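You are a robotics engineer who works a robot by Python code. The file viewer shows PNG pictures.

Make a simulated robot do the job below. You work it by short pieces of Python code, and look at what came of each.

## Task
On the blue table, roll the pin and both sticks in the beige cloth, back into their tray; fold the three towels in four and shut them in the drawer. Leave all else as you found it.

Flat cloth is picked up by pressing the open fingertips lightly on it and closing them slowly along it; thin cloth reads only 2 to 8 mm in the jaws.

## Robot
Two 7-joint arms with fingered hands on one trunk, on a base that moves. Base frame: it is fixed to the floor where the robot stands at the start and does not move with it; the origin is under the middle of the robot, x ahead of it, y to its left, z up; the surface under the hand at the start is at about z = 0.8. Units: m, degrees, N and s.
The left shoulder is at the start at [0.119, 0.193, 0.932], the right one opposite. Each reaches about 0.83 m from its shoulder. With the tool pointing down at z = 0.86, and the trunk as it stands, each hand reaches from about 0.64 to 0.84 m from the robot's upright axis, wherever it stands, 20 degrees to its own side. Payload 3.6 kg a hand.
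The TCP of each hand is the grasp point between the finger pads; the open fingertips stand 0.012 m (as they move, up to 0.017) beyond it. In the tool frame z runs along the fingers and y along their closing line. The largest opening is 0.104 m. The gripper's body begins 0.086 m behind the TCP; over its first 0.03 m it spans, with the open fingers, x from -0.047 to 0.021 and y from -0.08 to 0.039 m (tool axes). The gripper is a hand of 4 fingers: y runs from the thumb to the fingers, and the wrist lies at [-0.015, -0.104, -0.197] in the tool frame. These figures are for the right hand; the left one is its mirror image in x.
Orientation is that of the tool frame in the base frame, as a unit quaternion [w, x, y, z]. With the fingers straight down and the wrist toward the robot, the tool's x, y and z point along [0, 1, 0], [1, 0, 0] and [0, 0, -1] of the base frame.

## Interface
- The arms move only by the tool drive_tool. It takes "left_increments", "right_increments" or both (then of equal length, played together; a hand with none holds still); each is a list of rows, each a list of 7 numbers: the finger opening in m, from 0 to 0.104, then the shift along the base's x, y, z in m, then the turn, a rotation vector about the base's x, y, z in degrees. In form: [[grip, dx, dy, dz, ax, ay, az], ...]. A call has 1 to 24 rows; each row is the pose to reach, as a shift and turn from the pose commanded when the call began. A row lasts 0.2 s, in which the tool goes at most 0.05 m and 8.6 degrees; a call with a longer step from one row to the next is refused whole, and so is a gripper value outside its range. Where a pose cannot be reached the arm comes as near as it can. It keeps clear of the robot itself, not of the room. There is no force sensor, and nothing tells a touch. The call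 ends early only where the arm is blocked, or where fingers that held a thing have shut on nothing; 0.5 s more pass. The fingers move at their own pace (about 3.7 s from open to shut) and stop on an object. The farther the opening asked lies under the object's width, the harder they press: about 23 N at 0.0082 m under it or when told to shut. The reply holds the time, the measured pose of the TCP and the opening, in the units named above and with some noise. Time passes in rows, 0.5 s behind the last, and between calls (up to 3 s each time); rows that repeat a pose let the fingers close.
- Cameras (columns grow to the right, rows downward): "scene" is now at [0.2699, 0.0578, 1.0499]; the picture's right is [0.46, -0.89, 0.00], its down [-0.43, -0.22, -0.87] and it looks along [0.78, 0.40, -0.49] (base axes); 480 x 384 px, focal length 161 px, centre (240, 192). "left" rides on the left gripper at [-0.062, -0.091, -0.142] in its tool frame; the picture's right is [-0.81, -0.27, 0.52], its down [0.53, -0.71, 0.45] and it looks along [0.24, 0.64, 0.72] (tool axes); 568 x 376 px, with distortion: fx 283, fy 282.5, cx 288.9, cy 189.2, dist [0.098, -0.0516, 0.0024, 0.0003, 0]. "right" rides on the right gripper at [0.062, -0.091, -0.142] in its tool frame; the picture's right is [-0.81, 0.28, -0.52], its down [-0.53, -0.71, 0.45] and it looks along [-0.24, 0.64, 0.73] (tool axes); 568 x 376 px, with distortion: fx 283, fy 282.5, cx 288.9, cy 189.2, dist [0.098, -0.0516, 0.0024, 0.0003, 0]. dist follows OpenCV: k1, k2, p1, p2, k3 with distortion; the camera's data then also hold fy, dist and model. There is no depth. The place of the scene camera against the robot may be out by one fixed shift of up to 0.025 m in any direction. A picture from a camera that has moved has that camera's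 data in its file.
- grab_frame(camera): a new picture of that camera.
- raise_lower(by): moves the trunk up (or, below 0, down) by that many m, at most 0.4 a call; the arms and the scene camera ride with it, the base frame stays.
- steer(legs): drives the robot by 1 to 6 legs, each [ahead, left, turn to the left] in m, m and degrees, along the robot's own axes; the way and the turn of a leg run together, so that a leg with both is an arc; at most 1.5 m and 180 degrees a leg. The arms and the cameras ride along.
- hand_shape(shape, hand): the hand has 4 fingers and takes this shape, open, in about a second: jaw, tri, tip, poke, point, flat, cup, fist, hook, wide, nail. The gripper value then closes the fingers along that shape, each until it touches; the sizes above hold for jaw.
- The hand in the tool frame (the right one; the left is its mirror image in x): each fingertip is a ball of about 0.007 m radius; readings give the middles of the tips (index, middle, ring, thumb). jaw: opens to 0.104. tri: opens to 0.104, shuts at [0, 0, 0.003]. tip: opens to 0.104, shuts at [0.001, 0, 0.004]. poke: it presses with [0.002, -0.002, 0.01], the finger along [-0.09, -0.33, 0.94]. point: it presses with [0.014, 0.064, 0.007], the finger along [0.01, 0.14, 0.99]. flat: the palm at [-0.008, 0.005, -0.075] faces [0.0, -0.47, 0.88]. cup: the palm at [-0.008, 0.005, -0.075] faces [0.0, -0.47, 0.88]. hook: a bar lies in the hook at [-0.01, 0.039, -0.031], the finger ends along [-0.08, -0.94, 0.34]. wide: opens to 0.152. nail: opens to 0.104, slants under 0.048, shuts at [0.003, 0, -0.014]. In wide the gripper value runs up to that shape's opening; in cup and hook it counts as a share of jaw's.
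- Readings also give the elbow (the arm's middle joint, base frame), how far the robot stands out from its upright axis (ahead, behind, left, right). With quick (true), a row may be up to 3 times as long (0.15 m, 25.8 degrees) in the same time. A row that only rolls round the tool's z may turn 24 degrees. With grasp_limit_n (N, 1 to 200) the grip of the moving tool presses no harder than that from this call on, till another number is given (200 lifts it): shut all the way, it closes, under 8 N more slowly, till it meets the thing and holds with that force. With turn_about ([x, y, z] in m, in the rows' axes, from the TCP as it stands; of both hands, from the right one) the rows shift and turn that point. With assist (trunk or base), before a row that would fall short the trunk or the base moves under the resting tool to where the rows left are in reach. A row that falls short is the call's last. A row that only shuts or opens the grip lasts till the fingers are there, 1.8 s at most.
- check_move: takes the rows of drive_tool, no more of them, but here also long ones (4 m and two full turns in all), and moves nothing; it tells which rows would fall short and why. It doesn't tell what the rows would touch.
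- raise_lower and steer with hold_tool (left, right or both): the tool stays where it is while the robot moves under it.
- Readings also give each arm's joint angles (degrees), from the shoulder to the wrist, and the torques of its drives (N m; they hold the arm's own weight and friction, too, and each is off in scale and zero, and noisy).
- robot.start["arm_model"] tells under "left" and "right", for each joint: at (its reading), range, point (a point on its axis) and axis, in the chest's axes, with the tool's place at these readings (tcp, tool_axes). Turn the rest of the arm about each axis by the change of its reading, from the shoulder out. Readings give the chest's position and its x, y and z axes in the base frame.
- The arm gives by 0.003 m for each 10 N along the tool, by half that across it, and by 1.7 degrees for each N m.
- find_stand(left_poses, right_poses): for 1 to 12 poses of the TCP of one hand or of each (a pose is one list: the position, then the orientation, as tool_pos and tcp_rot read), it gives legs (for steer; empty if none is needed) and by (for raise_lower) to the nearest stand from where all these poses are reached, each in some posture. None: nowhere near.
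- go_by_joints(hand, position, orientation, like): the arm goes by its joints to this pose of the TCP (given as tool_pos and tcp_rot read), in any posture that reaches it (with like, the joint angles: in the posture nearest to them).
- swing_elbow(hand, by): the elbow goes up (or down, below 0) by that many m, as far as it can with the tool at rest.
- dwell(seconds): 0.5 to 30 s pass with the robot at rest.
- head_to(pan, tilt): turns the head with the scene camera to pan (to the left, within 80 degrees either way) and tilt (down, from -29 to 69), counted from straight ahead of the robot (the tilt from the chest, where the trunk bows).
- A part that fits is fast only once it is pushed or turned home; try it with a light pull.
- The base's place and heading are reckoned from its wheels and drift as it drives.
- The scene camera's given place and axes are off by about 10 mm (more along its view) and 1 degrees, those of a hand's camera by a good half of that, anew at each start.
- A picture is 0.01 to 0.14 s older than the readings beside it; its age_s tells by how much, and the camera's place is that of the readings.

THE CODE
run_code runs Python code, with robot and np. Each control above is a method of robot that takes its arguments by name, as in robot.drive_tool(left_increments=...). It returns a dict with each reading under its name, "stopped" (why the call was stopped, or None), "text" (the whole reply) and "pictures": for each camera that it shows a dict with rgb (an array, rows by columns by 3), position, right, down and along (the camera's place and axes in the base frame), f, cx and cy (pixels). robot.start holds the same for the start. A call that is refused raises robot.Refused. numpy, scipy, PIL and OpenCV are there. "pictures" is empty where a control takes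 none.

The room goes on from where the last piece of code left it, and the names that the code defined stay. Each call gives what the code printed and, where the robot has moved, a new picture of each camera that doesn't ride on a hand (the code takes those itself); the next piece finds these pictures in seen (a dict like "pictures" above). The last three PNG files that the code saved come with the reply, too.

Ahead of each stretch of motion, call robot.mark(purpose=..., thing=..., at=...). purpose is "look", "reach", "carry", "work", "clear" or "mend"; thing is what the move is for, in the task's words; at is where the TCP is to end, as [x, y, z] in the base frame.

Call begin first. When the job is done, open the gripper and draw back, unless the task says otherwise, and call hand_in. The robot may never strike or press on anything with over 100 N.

Request:
begin()

```text
The code runs in /workdir/runs/start0.
clock: 0.0
left_tool_pos: [0.35, 0.4779, 0.9193]
left_tcp_rot: [0.001, 0.708, 0.706, 0.002]
left_finger_gap: 0.1037
left_shape: jaw
left_fingertips: [[-0.0069, 0.0581, 0.0032], [0.0109, 0.0591, 0.0035], [0.0279, 0.0599, 0.0], [-0.0002, -0.0581, 0.0021]]
left_joint angles: [-27.4, 69.9, 114.6, 114.6, 99.0, -96.3, 5.9]
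left_joint torques: [0.95, 6.79, 7.91, -0.4, 0.04, 0.93, 0.04]
left_elbow: [0.038, 0.495, 0.914]
right_tool_pos: [0.4125, 0.0791, 0.9084]
right_tcp_rot: [0.0, 0.706, 0.708, 0.0]
right_finger_gap: 0.1037
right_shape: jaw
right_fingertips: [[0.006, 0.058, 0.0023], [-0.0117, 0.0589, 0.0033], [-0.0279, 0.0589, 0.0001], [0.0003, -0.0584, 0.0026]]
right_joint angles: [157.6, 8.4, -75.9, 117.2, -94.1, 105.8, -73.2]
right_joint torques: [10.63, 2.11, 4.8, -3.15, -0.58, 0.17, 0.07]
right_elbow: [0.397, -0.21, 1.076]
trunk travel left (down, up): [-0.164, 0.372]
robot x, y, heading: [0.003, 0.0039, -0.1]
stands out: [0.49, 0.3, 0.57, 0.28]
chest position: [0.1041, 0.0, 0.9455]
chest axes: [[0.7489, 0.0, -0.6627], [0.0, 1.0, 0.0], [0.6627, 0.0, 0.7489]]
head pan, tilt: [27.4, 29.2]
at 0 s; pictures: scene
```

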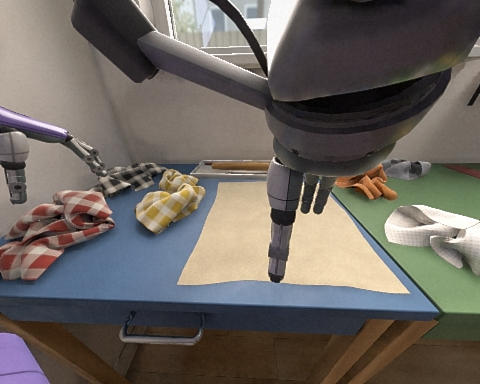

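```python
from PIL import Image
import json
print(robot.start.keys())
def save(pic,name,scale=1):
    im=Image.fromarray(np.asarray(pic['rgb']).astype(np.uint8))
    if scale!=1: im=im.resize((int(im.width*scale),int(im.height*scale)),Image.LANCZOS)
    im.save(name)
P={}
for c in ['scene','left','right']:
    r=robot.grab_frame(camera=c)
    p=r['pictures'][c]; P[c]=p
    print(c,{k:v for k,v in p.items() if k!='rgb'})
    save(p,c+'.png',3 if c=='scene' else 2)
print(r['text'])
print(robot.start['arm_model'])
```

```text
dict_keys(['stopped', 'text', 'clock', 'left_tool_pos', 'left_tcp_rot', 'left_finger_gap', 'left_shape', 'left_fingertips', 'left_joint angles', 'left_joint torques', 'left_elbow', 'right_tool_pos', 'right_tcp_rot', 'right_finger_gap', 'right_shape', 'right_fingertips', 'right_joint angles', 'right_joint torques', 'right_elbow', 'trunk travel left (down, up)', 'robot x, y, heading', 'stands out', 'chest position', 'chest axes', 'head pan, tilt', 'pictures', 'arm_model'])
scene {'position': array([0.2699, 0.0578, 1.0499]), 'right': array([ 0.4597, -0.8881,  0.    ]), 'down': array([-0.4331, -0.2242, -0.873 ]), 'along': array([ 0.7753,  0.4013, -0.4877]), 'f': 160.9, 'cx': 240.0, 'cy': 192.0, 'age_s': 0.101}
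left {'position': array([0.258 , 0.4168, 1.0605]), 'right': array([-0.2766, -0.8086, -0.5194]), 'down': array([-0.71  ,  0.5362, -0.4565]), 'along': array([ 0.6476,  0.2425, -0.7224]), 'f': 283.0, 'cx': 288.9, 'cy': 189.2, 'fy': 282.5, 'dist': array([ 0.098 , -0.0516,  0.0024,  0.0003,  0.    ]), 'model': 'radial', 'age_s': 0.128}
right {'position': array([0.3219, 0.1411, 1.0508]), 'right': array([ 0.277 , -0.8094,  0.5178]), 'down': array([-0.7128, -0.5345, -0.4541]), 'along': array([ 0.6443, -0.2433, -0.725 ]), 'f': 283.0, 'cx': 288.9, 'cy': 189.2, 'fy': 282.5, 'dist': array([ 0.098 , -0.0516,  0.0024,  0.0003,  0.    ]), 'model': 'radial', 'age_s': 0.106}
taken
{'left': {'at': [-27.44, 69.9, 114.64, 114.56, 98.96, -96.27, 5.92], 'range': [[-66.0, 170.0], [-23.0, 147.0], [-147.0, 147.0], [2.0, 144.0], [-164.0, 164.0], [-115.0, 115.0], [-172.0, 172.0]], 'point': [[0.02, 0.1246, 0.0], [0.02, 0.1926, 0.0], [0.0052, 0.2805, -0.0286], [-0.0287, 0.4947, -0.0675], [-0.0246, 0.5136, 0.0272], [-0.0076, 0.4928, 0.2212], [0.0463, 0.4928, 0.2104]], 'axis': [[0.0, -1.0, 0.0], [0.8875, 0.0, -0.4607], [0.1583, -0.9391, 0.305], [0.9871, 0.1433, -0.0712], [-0.0869, 0.1062, -0.9905], [-0.0211, -0.9943, -0.1048], [-0.9805, 0.0001, 0.1963]], 'slides': [False, False, False, False, False, False, False], 'tcp': [0.2015, 0.4779, 0.1433], 'tool_axes': [[0.0008, 1.0, 0.0036], [0.7469, -0.003, 0.6649], [0.665, 0.0021, -0.7469]]}, 'right': {'at': [157.59, 8.39, -75.93, 117.22, -94.12, 105.83, -73.19], 'range': [[-66.0, 170.0], [-23.0, 147.0], [-147.0, 147.0], [2.0, 144.0], [-164.0, 164.0], [-115.0, 115.0], [-172.0, 172.0]], 'point': [[0.02, -0.1246, 0.0], [0.02, -0.1926, 0.0], [0.0553, -0.2063, 0.0856], [0.1327, -0.2101, 0.2919], [0.1103, -0.1163, 0.2983], [0.0467, 0.0639, 0.2553], [0.1006, 0.0639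, 0.2443]], 'axis': [[0.0, -1.0, 0.0], [0.9245, 0.0, -0.3812], [0.3771, -0.1458, 0.9146], [-0.9103, -0.2406, 0.337], [-0.3245, 0.92, -0.2196], [-0.1911, -0.2912, -0.9374], [0.9798, 0.0013, -0.2001]], 'slides': [False, False, False, False, False, False, False], 'tcp': [0.2556, 0.0791, 0.1766], 'tool_axes': [[-0.0017, 1.0, -0.0018], [0.7495, 0.0025, 0.662], [0.662, -0.0003, -0.7495]]}}
at 0 s; pictures: scene.png, left.png, right.png
```

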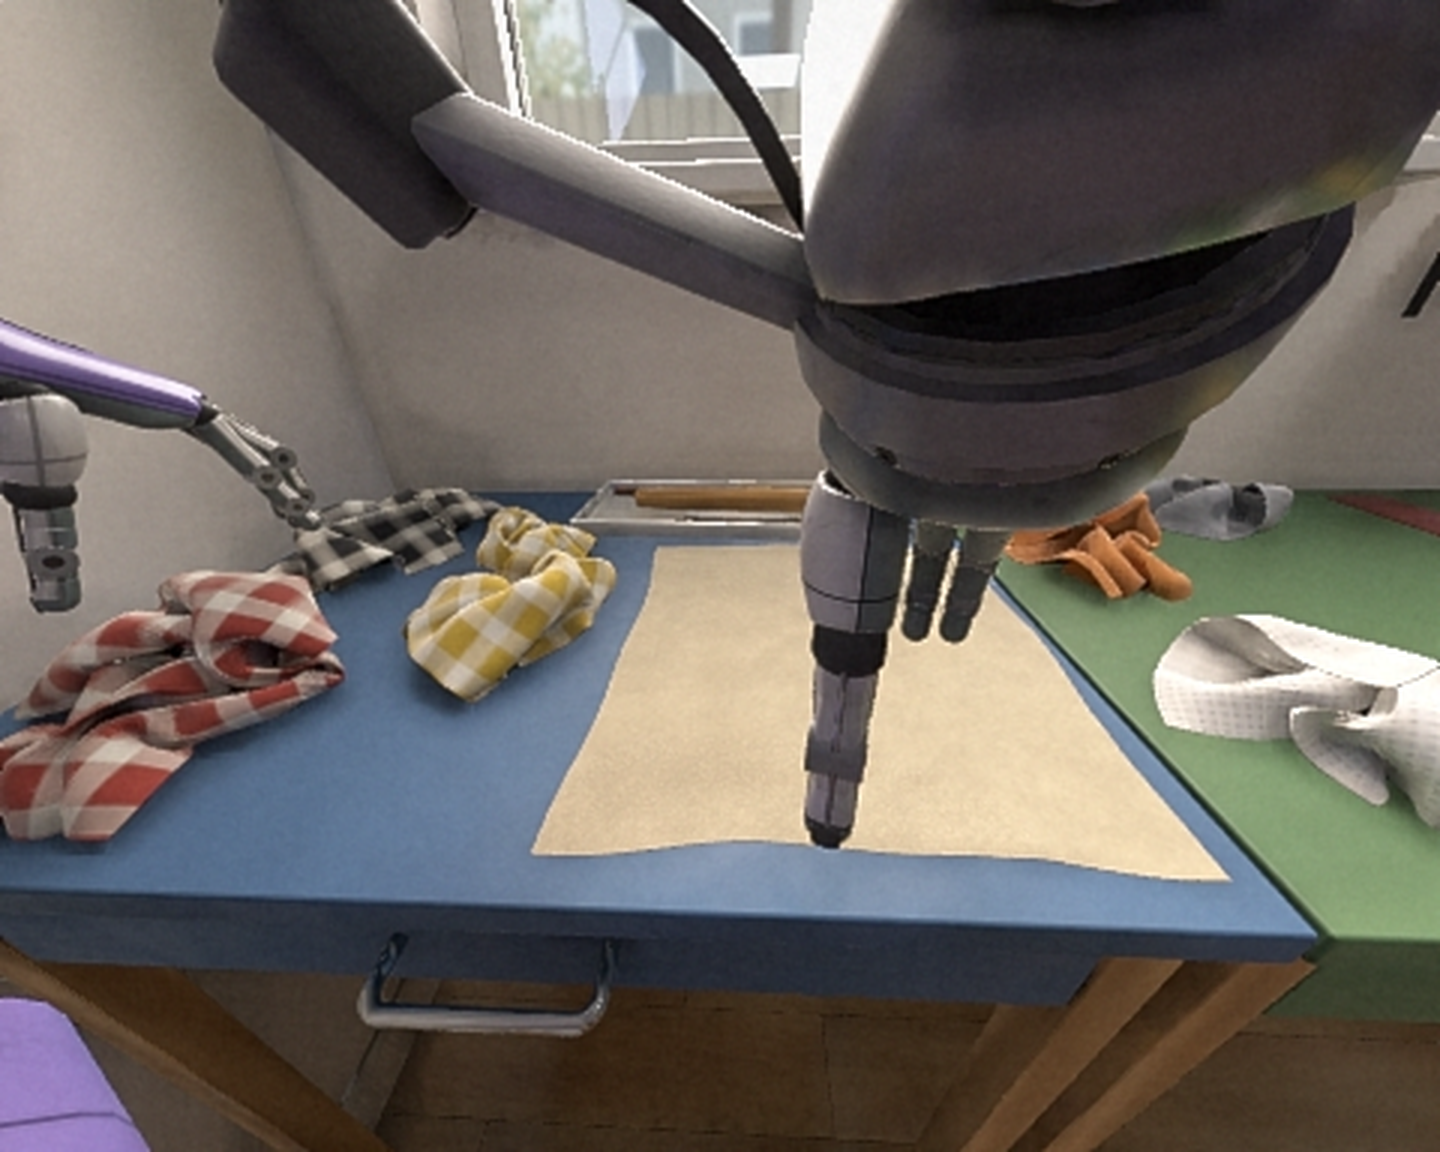

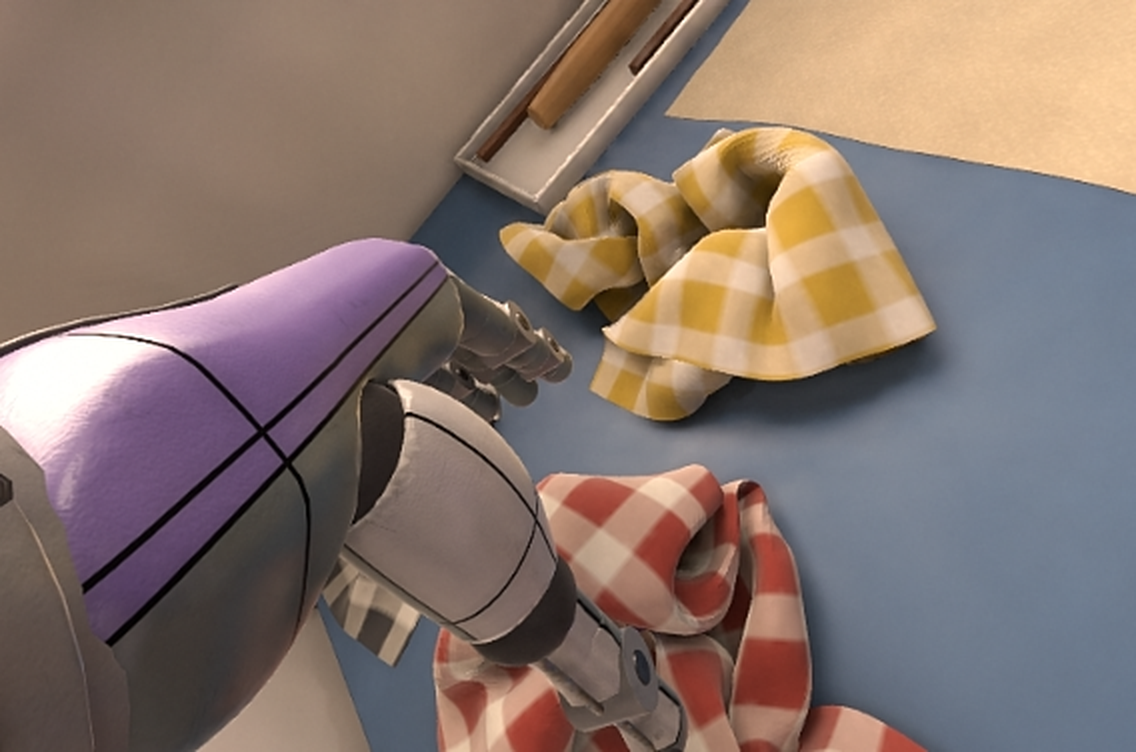

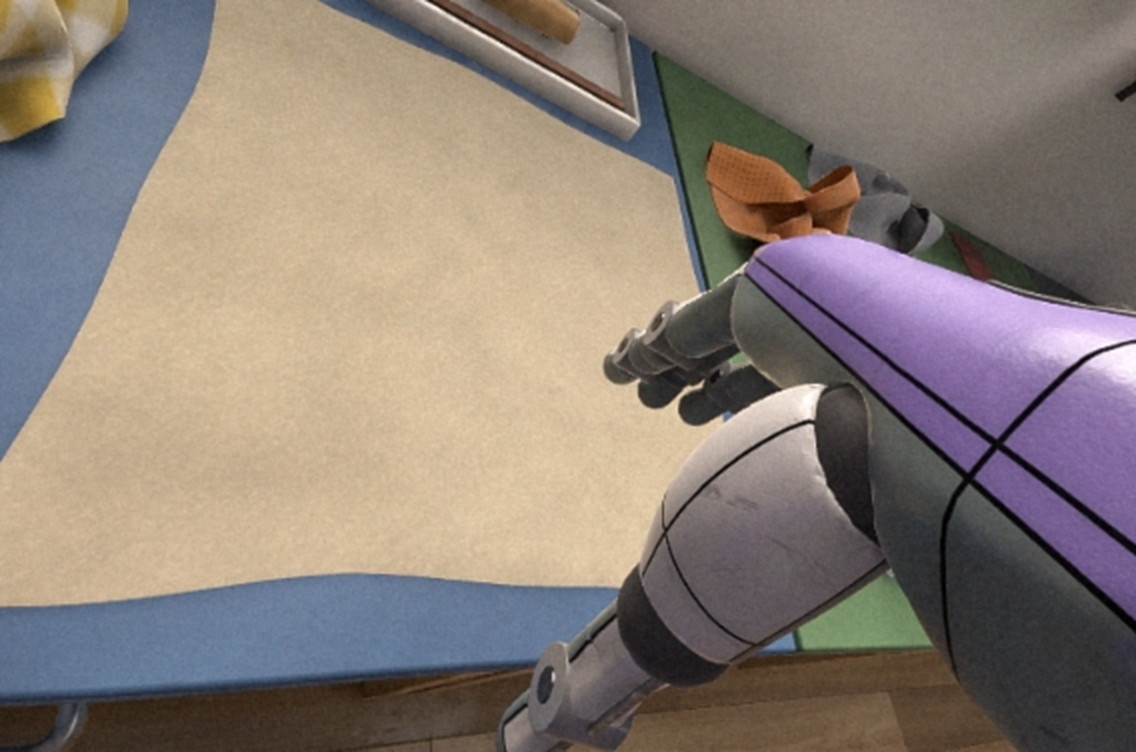

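```python
import cv2
from scipy.spatial.transform import Rotation as Rot
def ray(p,u,v):
    if 'dist' in p and p.get('dist') is not None:
        K=np.array([[p['f'],0,p['cx']],[0,p.get('fy',p['f']),p['cy']],[0,0,1]])
        x,y=cv2.undistortPoints(np.array([[[u,v]]],float),K,np.array(p['dist'],float))[0,0]
    else:
        x=(u-p['cx'])/p['f'];y=(v-p['cy'])/p['f']
    d=np.array(p['right'])*x+np.array(p['down'])*y+np.array(p['along'])
    return np.array(p['position']),d/np.linalg.norm(d)
def onz(p,u,v,z=0.8):
    o,d=ray(p,u,v); return o+d*(z-o[2])/d[2]
def proj(p,X):
    X=np.asarray(X,float); D=X-np.array(p['position'])
    z=D@np.array(p['along']); zz=np.where(z>1e-3,z,1e-3); x=D@np.array(p['right'])/zz; y=D@np.array(p['down'])/zz
    bad=z<=1e-3
    if 'dist' in p and p.get('dist') is not None:
        k1,k2,p1,p2,k3=p['dist']; r2=x*x+y*y
        bad=bad|(r2>2.0)
        s=1+k1*r2+k2*r2*r2+k3*r2**3
        x,y=x*s+2*p1*x*y+p2*(r2+2*x*x), y*s+p1*(r2+2*y*y)+2*p2*x*y
    u=p['f']*x+p['cx']; v=p.get('fy',p['f'])*y+p['cy']
    return np.stack([np.where(bad,-1e4,u),np.where(bad,-1e4,v)],-1)
def tri(obs):
    A=np.zeros((3,3));b=np.zeros(3);L=[]
    for p,u,v in obs:
        o,d=ray(p,u,v);M=np.eye(3)-np.outer(d,d);A+=M;b+=M@o;L.append((o,M))
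    X=np.linalg.solve(A,b)
    return X,[float(np.linalg.norm(M@(X-o))) for o,M in L]
np.set_printoptions(precision=4,suppress=True)
S=P['scene'];L=P['left'];R=P['right']
print('cloth near left',onz(S,533/3,853/3), 'near right',onz(S,1229/3,880/3),'far left',onz(S,656/3,547/3),onz(L,666/2,115/2), tri([(S,656/3,547/3),(L,666/2,115/2)]))
print('far right', onz(R,673/2,177/2))
print('table front right corner',onz(S,1316/3,935/3),onz(R,795/2,645/2),tri([(S,1316/3,935/3),(R,795/2,645/2)]))
print('table front',onz(S,0/3,892/3),onz(S,600/3,908/3),onz(R,0,695/2),onz(R,400/2,672/2))
print('table back',onz(S,500/3,492/3),onz(S,595/3,492/3),onz(R,652/2,52/2),onz(L,462/2,175/2),onz(L,412/2,240/2))
print('table left',onz(S,0,712/3),onz(L,318/2,600/2),onz(L,368/2,750/2))
```

```text
cloth near left [0.358  0.2137 0.8   ] near right [ 0.5077 -0.1051  0.8   ] far left [0.695  0.3635 0.8   ] [0.6672 0.3609 0.8   ] (array([0.684 , 0.3588, 0.798 ]), [0.007322144866966128, 0.00732214486696607])
far right [0.8151 0.0419 0.8   ]
table front right corner [ 0.4943 -0.1317  0.8   ] [ 0.4648 -0.1264  0.8   ] (array([ 0.4477, -0.0916,  0.842 ]), [0.007808131555361726, 0.007808131555361665])
table front [0.2241 0.4304 0.8   ] [0.3533 0.1653 0.8   ] [0.3207 0.1859 0.8   ] [0.3672 0.0812 0.8   ]
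table back [0.7471 0.6867 0.8   ] [0.8144 0.5567 0.8   ] [0.9965 0.1131 0.8   ] [0.8052 0.5399 0.8   ] [0.7662 0.6126 0.8   ]
table left [0.2589 0.6242 0.8   ] [0.4545 0.7333 0.8   ] [0.3521 0.6912 0.8   ]
at 0 s; pictures: none, as the robot has not moved
```

```python
TH=np.radians(25.0)
def T2B(a,b,z=0.8):
    a=np.asarray(a,float);b=np.asarray(b,float)
    return np.stack([a*np.cos(TH)-b*np.sin(TH),a*np.sin(TH)+b*np.cos(TH),z+0*a],-1)
def B2T(X):
    X=np.asarray(X,float)
    return np.stack([X[...,0]*np.cos(TH)+X[...,1]*np.sin(TH),-X[...,0]*np.sin(TH)+X[...,1]*np.cos(TH),X[...,2]],-1)
def ortho(p,z=0.8,a0=0.3,a1=1.05,b0=-0.45,b1=0.6,res=0.001,grid=0.05,name=None):
    aa=np.arange(a1,a0,-res);bb=np.arange(b1,b0,-res)
    A,Bb=np.meshgrid(aa,bb,indexing='ij')
    uv=proj(p,T2B(A,Bb,z)).astype(np.float32)
    im=cv2.remap(np.asarray(p['rgb']).astype(np.uint8),uv[...,0],uv[...,1],cv2.INTER_CUBIC)
    im=np.ascontiguousarray(im)
    if grid:
        ov=im.copy()
        for a in np.arange(np.ceil(a0/grid)*grid,a1,grid):
            y=int(round((a1-a)/res));cv2.line(ov,(0,y),(im.shape[1],y),(0,255,255),1)
        for b in np.arange(np.ceil(b0/grid)*grid,b1,grid):
            x=int(round((b1-b)/res));cv2.line(ov,(x,0),(x,im.shape[0]),(0,255,255),1)
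        im=cv2.addWeighted(ov,0.3,im,0.7,0)
        for a in np.arange(np.ceil(a0/grid)*grid,a1,grid):
            y=int(round((a1-a)/res));cv2.putText(im,'%.2f'%a,(2,y-2),0,0.4,(255,255,0),1)
        for b in np.arange(np.ceil(b0/grid)*grid,b1,grid):
            x=int(round((b1-b)/res));cv2.putText(im,'%.2f'%b,(x-15,12),0,0.4,(255,255,0),1)
    if name: Image.fromarray(im).save(name)
    return im
for c in P: ortho(P[c],name='o_'+c+'.png')
```

```text
at 0 s; pictures: o_scene.png, o_left.png, o_right.png
```

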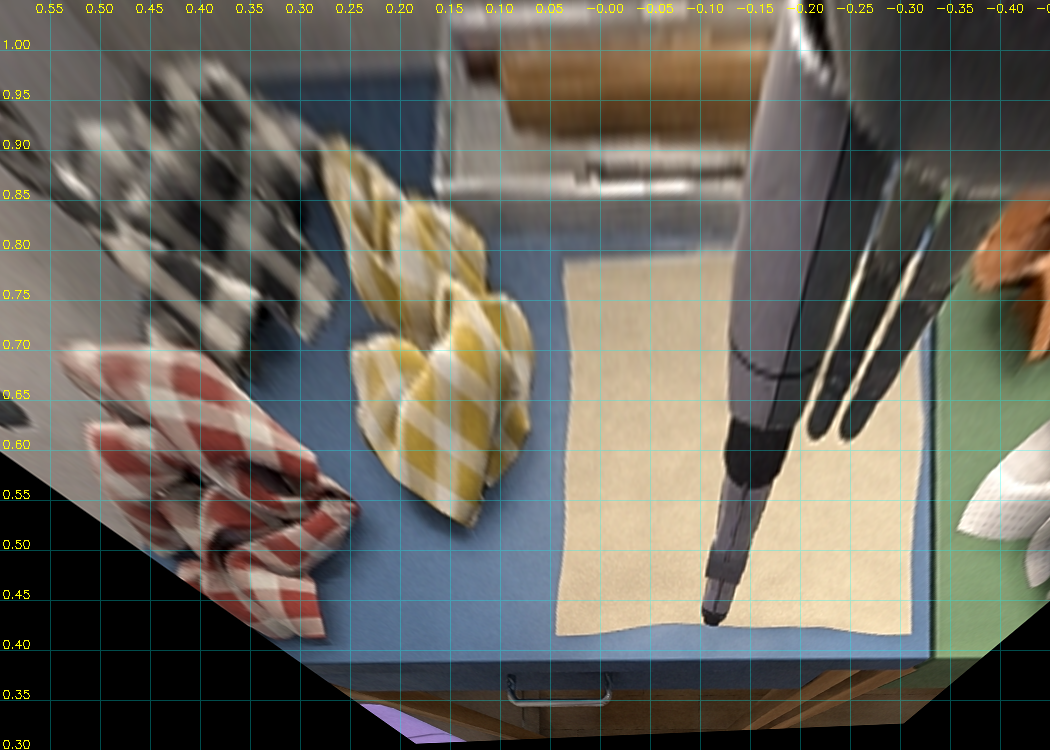

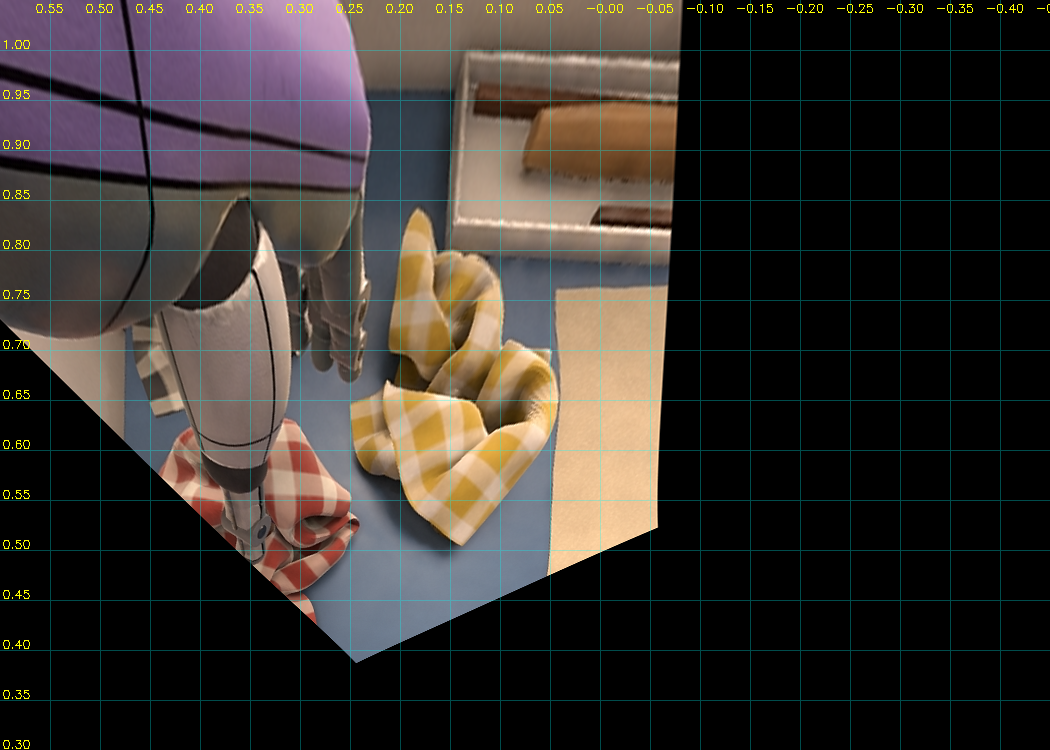

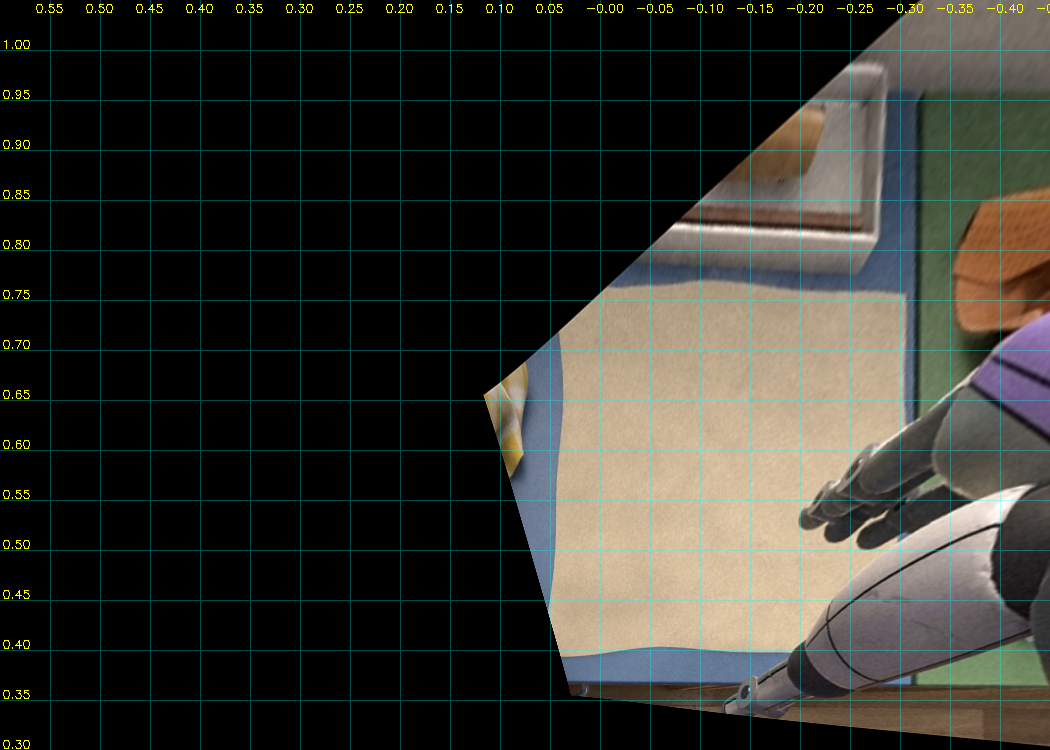

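```python
def crop(p,box,s,name):
    im=Image.fromarray(np.asarray(p['rgb']).astype(np.uint8)).crop(box)
    im=im.resize((int(im.width*s),int(im.height*s)),Image.BICUBIC); im.save(name); return im
a=np.asarray(S['rgb']).astype(float)/255
Image.fromarray((255*a[280:384,0:480]**0.55).astype(np.uint8)).resize((1440,312),Image.BICUBIC).save('c1.png')
crop(L,(200,0,400,120),6,'c2.png')
crop(R,(170,0,370,120),6,'c3.png')
for z in [0,0.08]:
    print(z,B2T(onz(S,350/3,1095/3,z)),B2T(onz(S,410/3,985/3,z)),B2T(onz(S,385/3,1120/3,z)),B2T(onz(S,440/3,985/3,z)))
for (u,v) in [(395,480),(330,300),(270,135)]:
    o,d=ray(S,u/3,v/3); o=B2T(o);d=B2T(d)
    for aw in [0.97,1.0]:
        print(aw,o+d*(aw-o[0])/d[0])
```

```text
0 [0.5021 0.5126 0.    ] [0.6393 0.5034 0.    ] [0.4791 0.4426 0.    ] [0.6415 0.4503 0.    ]
0.08 [0.4844 0.4689 0.08  ] [0.6111 0.4604 0.08  ] [0.4631 0.4041 0.08  ] [0.6131 0.4113 0.08  ]
0.97 [0.97   0.4691 0.816 ]
1.0 [1.     0.4918 0.806 ]
0.97 [0.97   0.4745 1.0571]
1.0 [1.     0.4975 1.0574]
0.97 [0.97   0.4787 1.2197]
1.0 [1.     0.5018 1.227 ]
at 0 s; pictures: c1.png, c2.png, c3.png
```

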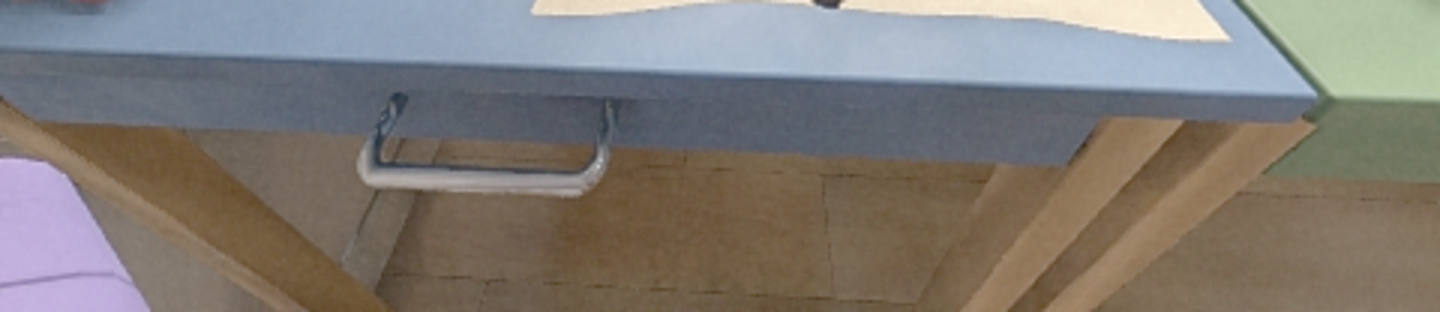

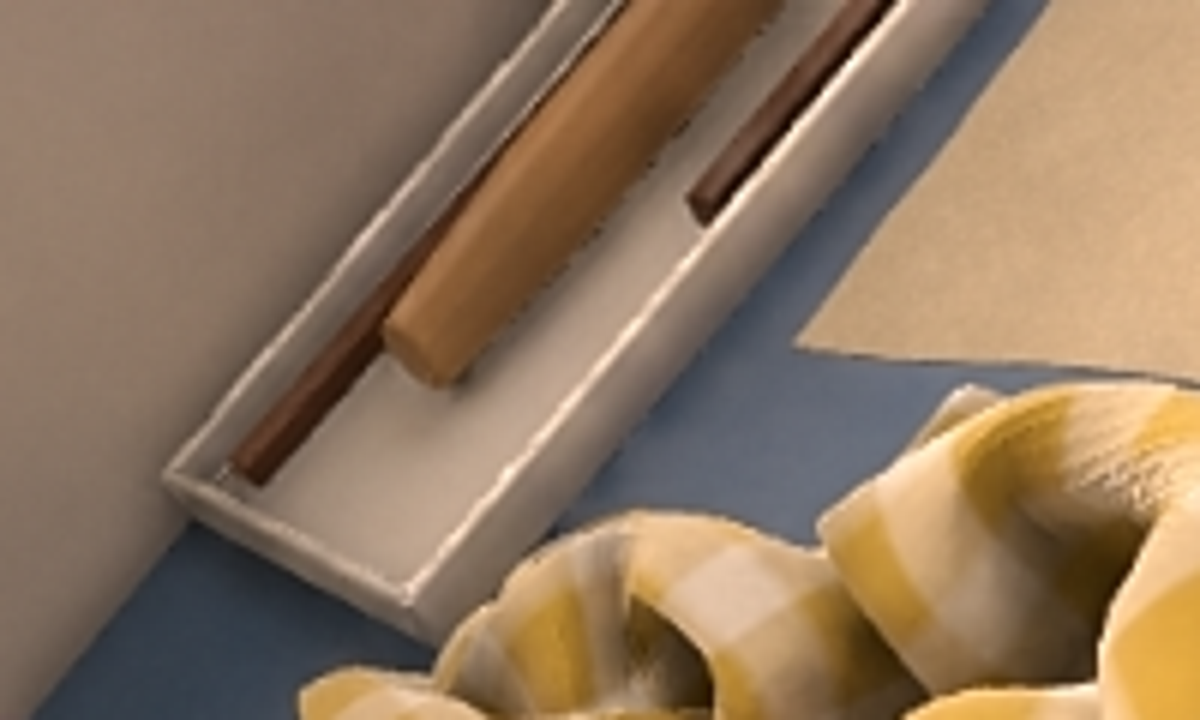

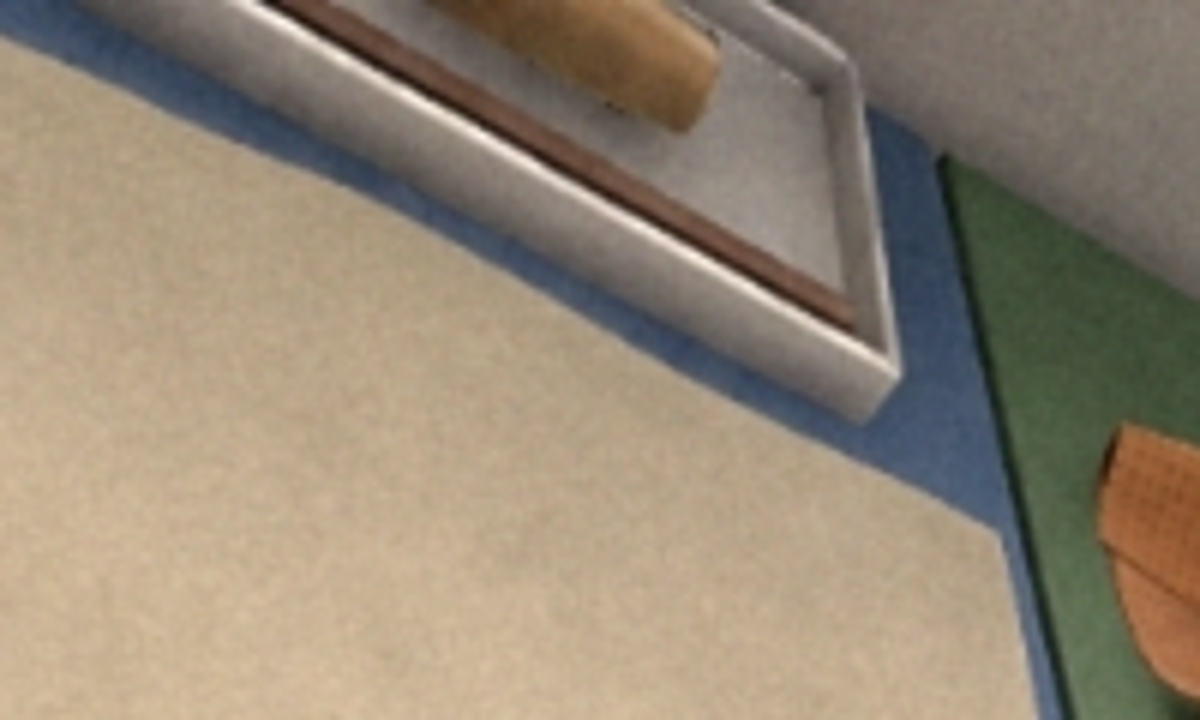

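```python
from scipy.optimize import least_squares
AM=robot.start['arm_model']
st=dict(robot.start)
def q2R(q): return Rot.from_quat([q[1],q[2],q[3],q[0]])
def R2q(R):
    x=R.as_quat(); return [float(x[3]),float(x[0]),float(x[1]),float(x[2])]
RZ=Rot.from_euler('z',TH)
DOWN=Rot.from_matrix(np.array([[0,1,0],[1,0,0],[0,0,-1.]]).T)
def ori(yaw=0,pitch=0,roll=0):
    # table axes. pitch>0: fingers point forward (away from wrist side); roll>0: fingers point to the left; yaw>0: to the left
    return RZ*Rot.from_euler('z',yaw,degrees=True)*Rot.from_euler('x',roll,degrees=True)*Rot.from_euler('y',-pitch,degrees=True)*DOWN
def fk(h,q,chest=None):
    m=AM[h]; R=np.eye(3); t=np.zeros(3); pts=[]
    for i in range(7):
        p=np.array(m['point'][i]);ax=np.array(m['axis'][i]);ax=ax/np.linalg.norm(ax)
        pts.append(R@p+t)
        Ri=Rot.from_rotvec(ax*np.radians(q[i]-m['at'][i])).as_matrix()
        t=R@(p-Ri@p)+t; R=R@Ri
    pos=R@np.array(m['tcp'])+t; Rt=R@np.array(m['tool_axes']).T
    if chest is None: chest=(np.array(st['chest position']),np.array(st['chest axes']).T)
    c,C=chest
    return C@pos+c, C@Rt, np.array([C@p+c for p in pts])
for h in ['left','right']:
    p,Rm,pts=fk(h,st[h+'_joint angles']); print(p,Rm,pts,sep='\n')
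def pose7(a,b,z,R): return [float(x) for x in T2B(a,b,z)]+R2q(R)
for name,lp,rp in [('tray',[pose7(0.92,0.05,0.81,ori())],[pose7(0.92,-0.15,0.81,ori())]),
   ('near',[pose7(0.42,0.0,0.81,ori())],[pose7(0.42,-0.26,0.81,ori())]),
   ('both',[pose7(0.92,0.05,0.81,ori()),pose7(0.48,0.0,0.81,ori())],[pose7(0.92,-0.15,0.81,ori()),pose7(0.48,-0.26,0.81,ori())])]:
    try:
        r=robot.find_stand(left_poses=lp,right_poses=rp); print(name,r['text'])
    except Exception as e: print(name,e)
```

```text
[0.3499 0.4776 0.9191]
[[ 0.0043  1.      0.0024]
 [ 1.     -0.0043  0.0021]
 [ 0.0022  0.0023 -1.0001]]
[[0.1191 0.1246 0.9322]
 [0.1191 0.1926 0.9322]
 [0.089  0.2805 0.9206]
 [0.0379 0.4947 0.9139]
 [0.1037 0.5135 0.9821]
 [0.245  0.4926 1.1161]
 [0.2782 0.4926 1.0723]]
[0.4125 0.0792 0.9086]
[[-0.0027  1.     -0.0012]
 [ 1.      0.0027  0.0006]
 [ 0.0006 -0.0012 -1.    ]]
[[ 0.1191 -0.1246  0.9322]
 [ 0.1191 -0.1926  0.9322]
 [ 0.2022 -0.2063  0.973 ]
 [ 0.3969 -0.2102  1.0762]
 [ 0.3844 -0.1164  1.0959]
 [ 0.3083  0.0638  1.106 ]
 [ 0.3413  0.0639  1.062 ]]
tray legs: [[0.225, 0.225, 0.0], [0.0, 0.0, 15.0]]
by: 0.1
near legs: [[-0.075, 0.0, 0.0]]
by: 0.0
both legs: None
by: None
at 0 s; pictures: scene
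```

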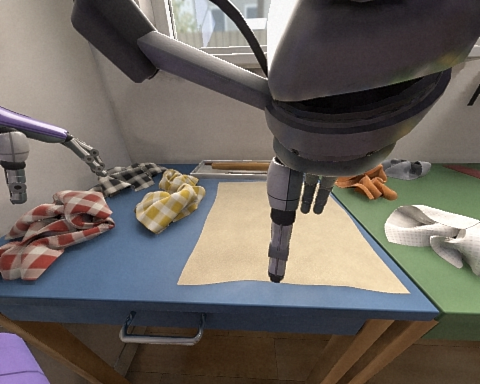

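```python
def upd(r):
    global st
    for k,v in r.items():
        if k not in ('pictures','text'): st[k]=v
    return r
def show():
    for h in ['left','right']:
        R=RZ.inv()*q2R(st[h+'_tcp_rot'])*DOWN.inv()
        print(h,'pos',B2T(st[h+'_tool_pos']),'ypr',(R.as_euler('ZXY',degrees=True)[[0,2,1]]*[1,-1,1]).round(1),'gap',st[h+'_finger_gap'],'elbow',B2T(st[h+'_elbow']),'q',st[h+'_joint angles'])
    x,y,hd=st['robot x, y, heading']
    print('robot',B2T([x,y,0])[:2],round(hd-25,1),'chest',B2T(st['chest position']),'bow',round(np.degrees(np.arccos(min(1,st['chest axes'][2][2]))),1),'travel',st['trunk travel left (down, up)'],'out',st['stands out'],'head',st['head pan, tilt'],'t',st['clock'],'stopped',st['stopped'])
robot.mark(purpose='reach',thing='pin and sticks in the tray',at=[0.40,0.12,1.05])
r=upd(robot.steer(legs=[[0.028,-0.125,25.0]]));show()
r=upd(robot.raise_lower(by=0.2));show()
```

```text
left pos [0.3529 0.3513 0.9191] ypr [-0.3  0.2  0.1] gap 0.1037 elbow [0.0409 0.3693 0.914 ] q [-27.4, 69.9, 114.6, 114.6, 99.0, -96.2, 5.9]
right pos [ 0.4137 -0.0478  0.9084] ypr [-0.1 -0.   0. ] gap 0.1037 elbow [ 0.3966 -0.3372  1.076 ] q [157.6, 8.4, -75.9, 117.2, -94.1, 105.8, -73.2]
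robot [ 0.0012 -0.1246] -0.4 chest [ 0.1049 -0.1256  0.9455] bow 41.5 travel [-0.164, 0.372] out [0.49, 0.3, 0.57, 0.28] head [27.4, 29.2] t 1.8 stopped None
left pos [0.3524 0.3507 1.1186] ypr [-0.3  0.2 -0. ] gap 0.1037 elbow [0.0716 0.376  1.086 ] q [9.5, 76.7, 73.2, 110.5, 88.4, -105.5, 7.8]
right pos [ 0.4133 -0.0484  1.1076] ypr [-0.1 -0.1 -0.1] gap 0.1037 elbow [ 0.3628 -0.3435  1.258 ] q [143.5, 9.5, -76.6, 111.4, -99.4, 105.1, -81.2]
robot [ 0.0011 -0.1249] -0.4 chest [ 0.0604 -0.126   1.1413] bow 30.8 travel [-0.364, 0.172] out [0.49, 0.27, 0.58, 0.28] head [27.4, 29.2] t 4.8 stopped None
at 5 s; pictures: scene
```

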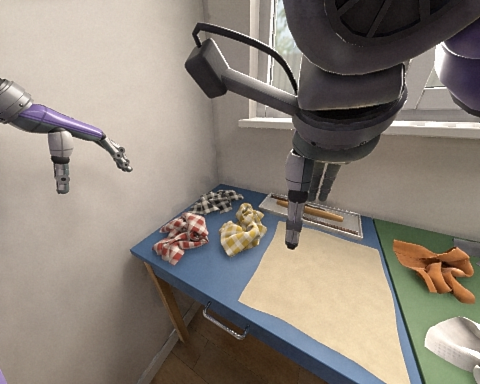

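```python
def grab(c):
    r=robot.grab_frame(camera=c); return r['pictures'][c]
def graball():
    return {c:grab(c) for c in ['scene','left','right']}
P0=P
P1=graball()
for c in P1:
    save(P1[c],c+'.png',3 if c=='scene' else 2); print(c,B2T(P1[c]['position']))
```

```text
scene [ 0.217  -0.0689  1.255 ]
left [0.2609 0.2903 1.2601]
right [0.3229 0.0143 1.25  ]
at 5 s; pictures: scene.png, left.png, right.png
```

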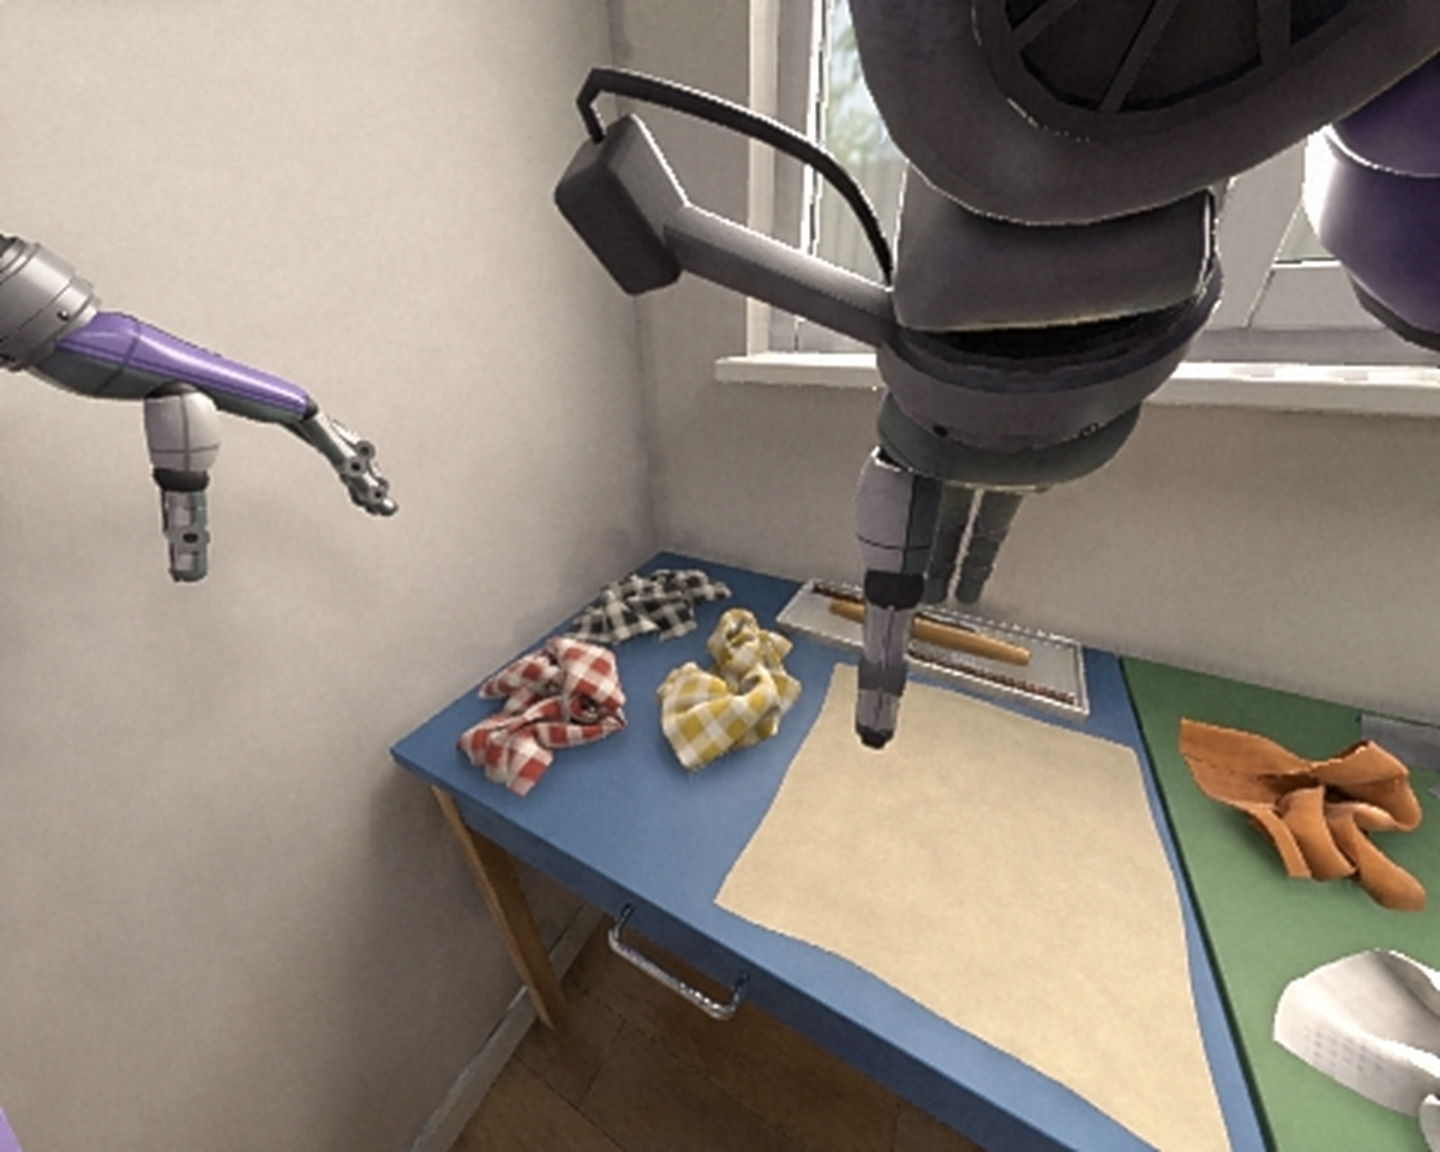

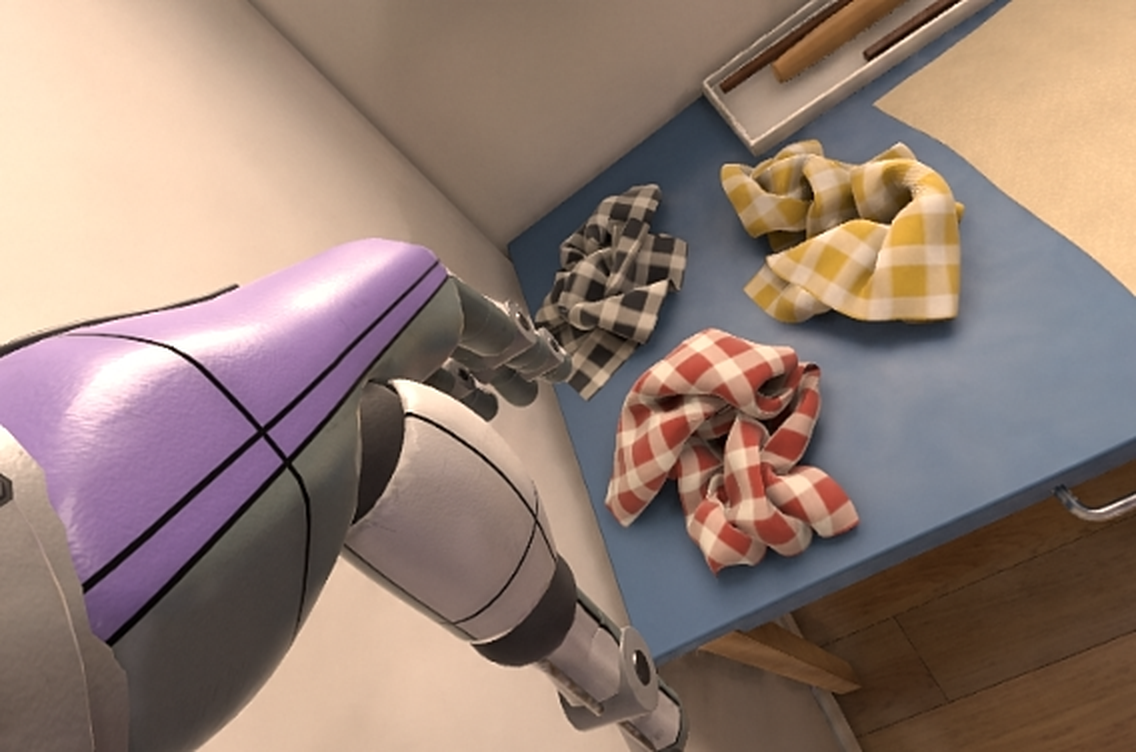

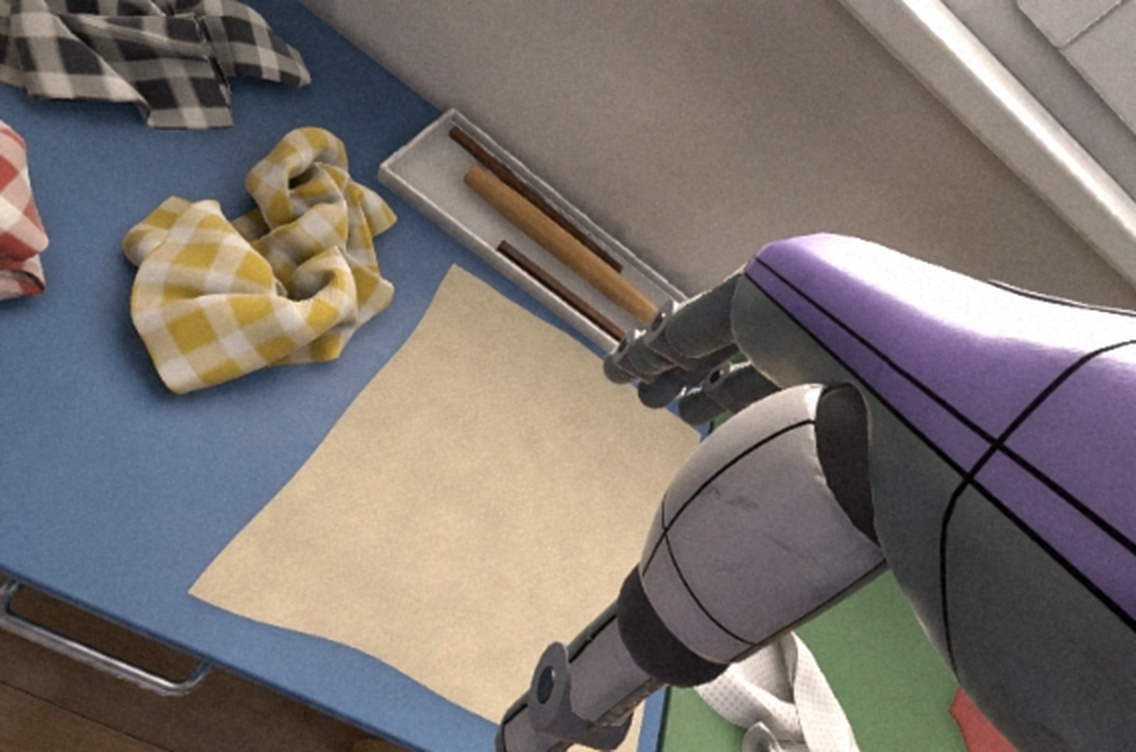

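```python
S1,L1,R1=P1['scene'],P1['left'],P1['right']
def tt(name,obs):
    X,e=tri(obs); print(name,B2T(X),np.round(e,4)); return B2T(X)
tt('cloth FL',[(L,666/2,115/2),(L1,873/2,103/2),(R1,455/2,264/2)])
tt('cloth NL',[(S1,716/3,902/3),(R1,188/2,591/2),(S,533/3,853/3)])
tt('tray top NL',[(L,200+412/6,598/6),(L1,753/2,143/2),(R1,381/2,166/2)])
tt('tray top FL',[(L,200+165/6,475/6),(L1,703/2,83/2),(R1,452/2,110/2)])
tt('stick far L',[(L,200+250/6,465/6),(L1,723/2,86/2),(R1,454/2,131/2)])
tt('stick near L',[(L,200+700/6,200/6),(L1,866/2,53/2),(R1,503/2,244/2)])
tt('pin L',[(L,200+420/6,352/6),(L1,780/2,72/2),(R1,470/2,174/2)])
tt('handle L',[(L1,1080/2,512/2),(S1,615/3,940/3),(S,365/3,1015/3)])
tt('handle R',[(R1,185/2,686/2),(S1,727/3,1012/3),(S,595/3,1022/3)])
tt('table NL',[(L1,652/2,657/2),(S1,391/3,750/3)])
tt('table FL',[(L1,508/2,243/2),(S1,662/3,553/3)])
tt('yellow corner',[(L,935/2,328/2),(L1,957/2,320/2),(R1,180/2,393/2)])
crop(R1,(180,40,360,200),6,'c1.png')
ortho(L1,name='o_left.png');ortho(R1,name='o_right.png');
```

```text
cloth FL [0.772  0.0346 0.7908] [0.002 0.003 0.001]
cloth NL [0.4017 0.0382 0.8224] [0.009  0.0126 0.0049]
tray top NL [0.8081 0.1478 0.8126] [0.0029 0.0038 0.0009]
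tray top FL [0.9637 0.1378 0.8136] [0.0037 0.0042 0.0015]
stick far L [0.9418 0.1215 0.8057] [0.0028 0.0038 0.001 ]
stick near L [0.8297 0.0041 0.8039] [0.0016 0.0025 0.0014]
pin L [0.8798 0.0759 0.816 ] [0.0031 0.004  0.0009]
handle L [0.3801 0.1426 0.696 ] [0.0069 0.0091 0.0034]
handle R [0.3651 0.009  0.7473] [0.0131 0.0088 0.006 ]
table NL [0.395  0.4774 0.7805] [0.0048 0.0048]
table FL [0.9931 0.4705 0.7878] [0.0009 0.0009]
yellow corner [0.5066 0.1354 0.7957] [0.001  0.0012 0.0003]
at 5 s; pictures: c1.png, o_left.png, o_right.png
```

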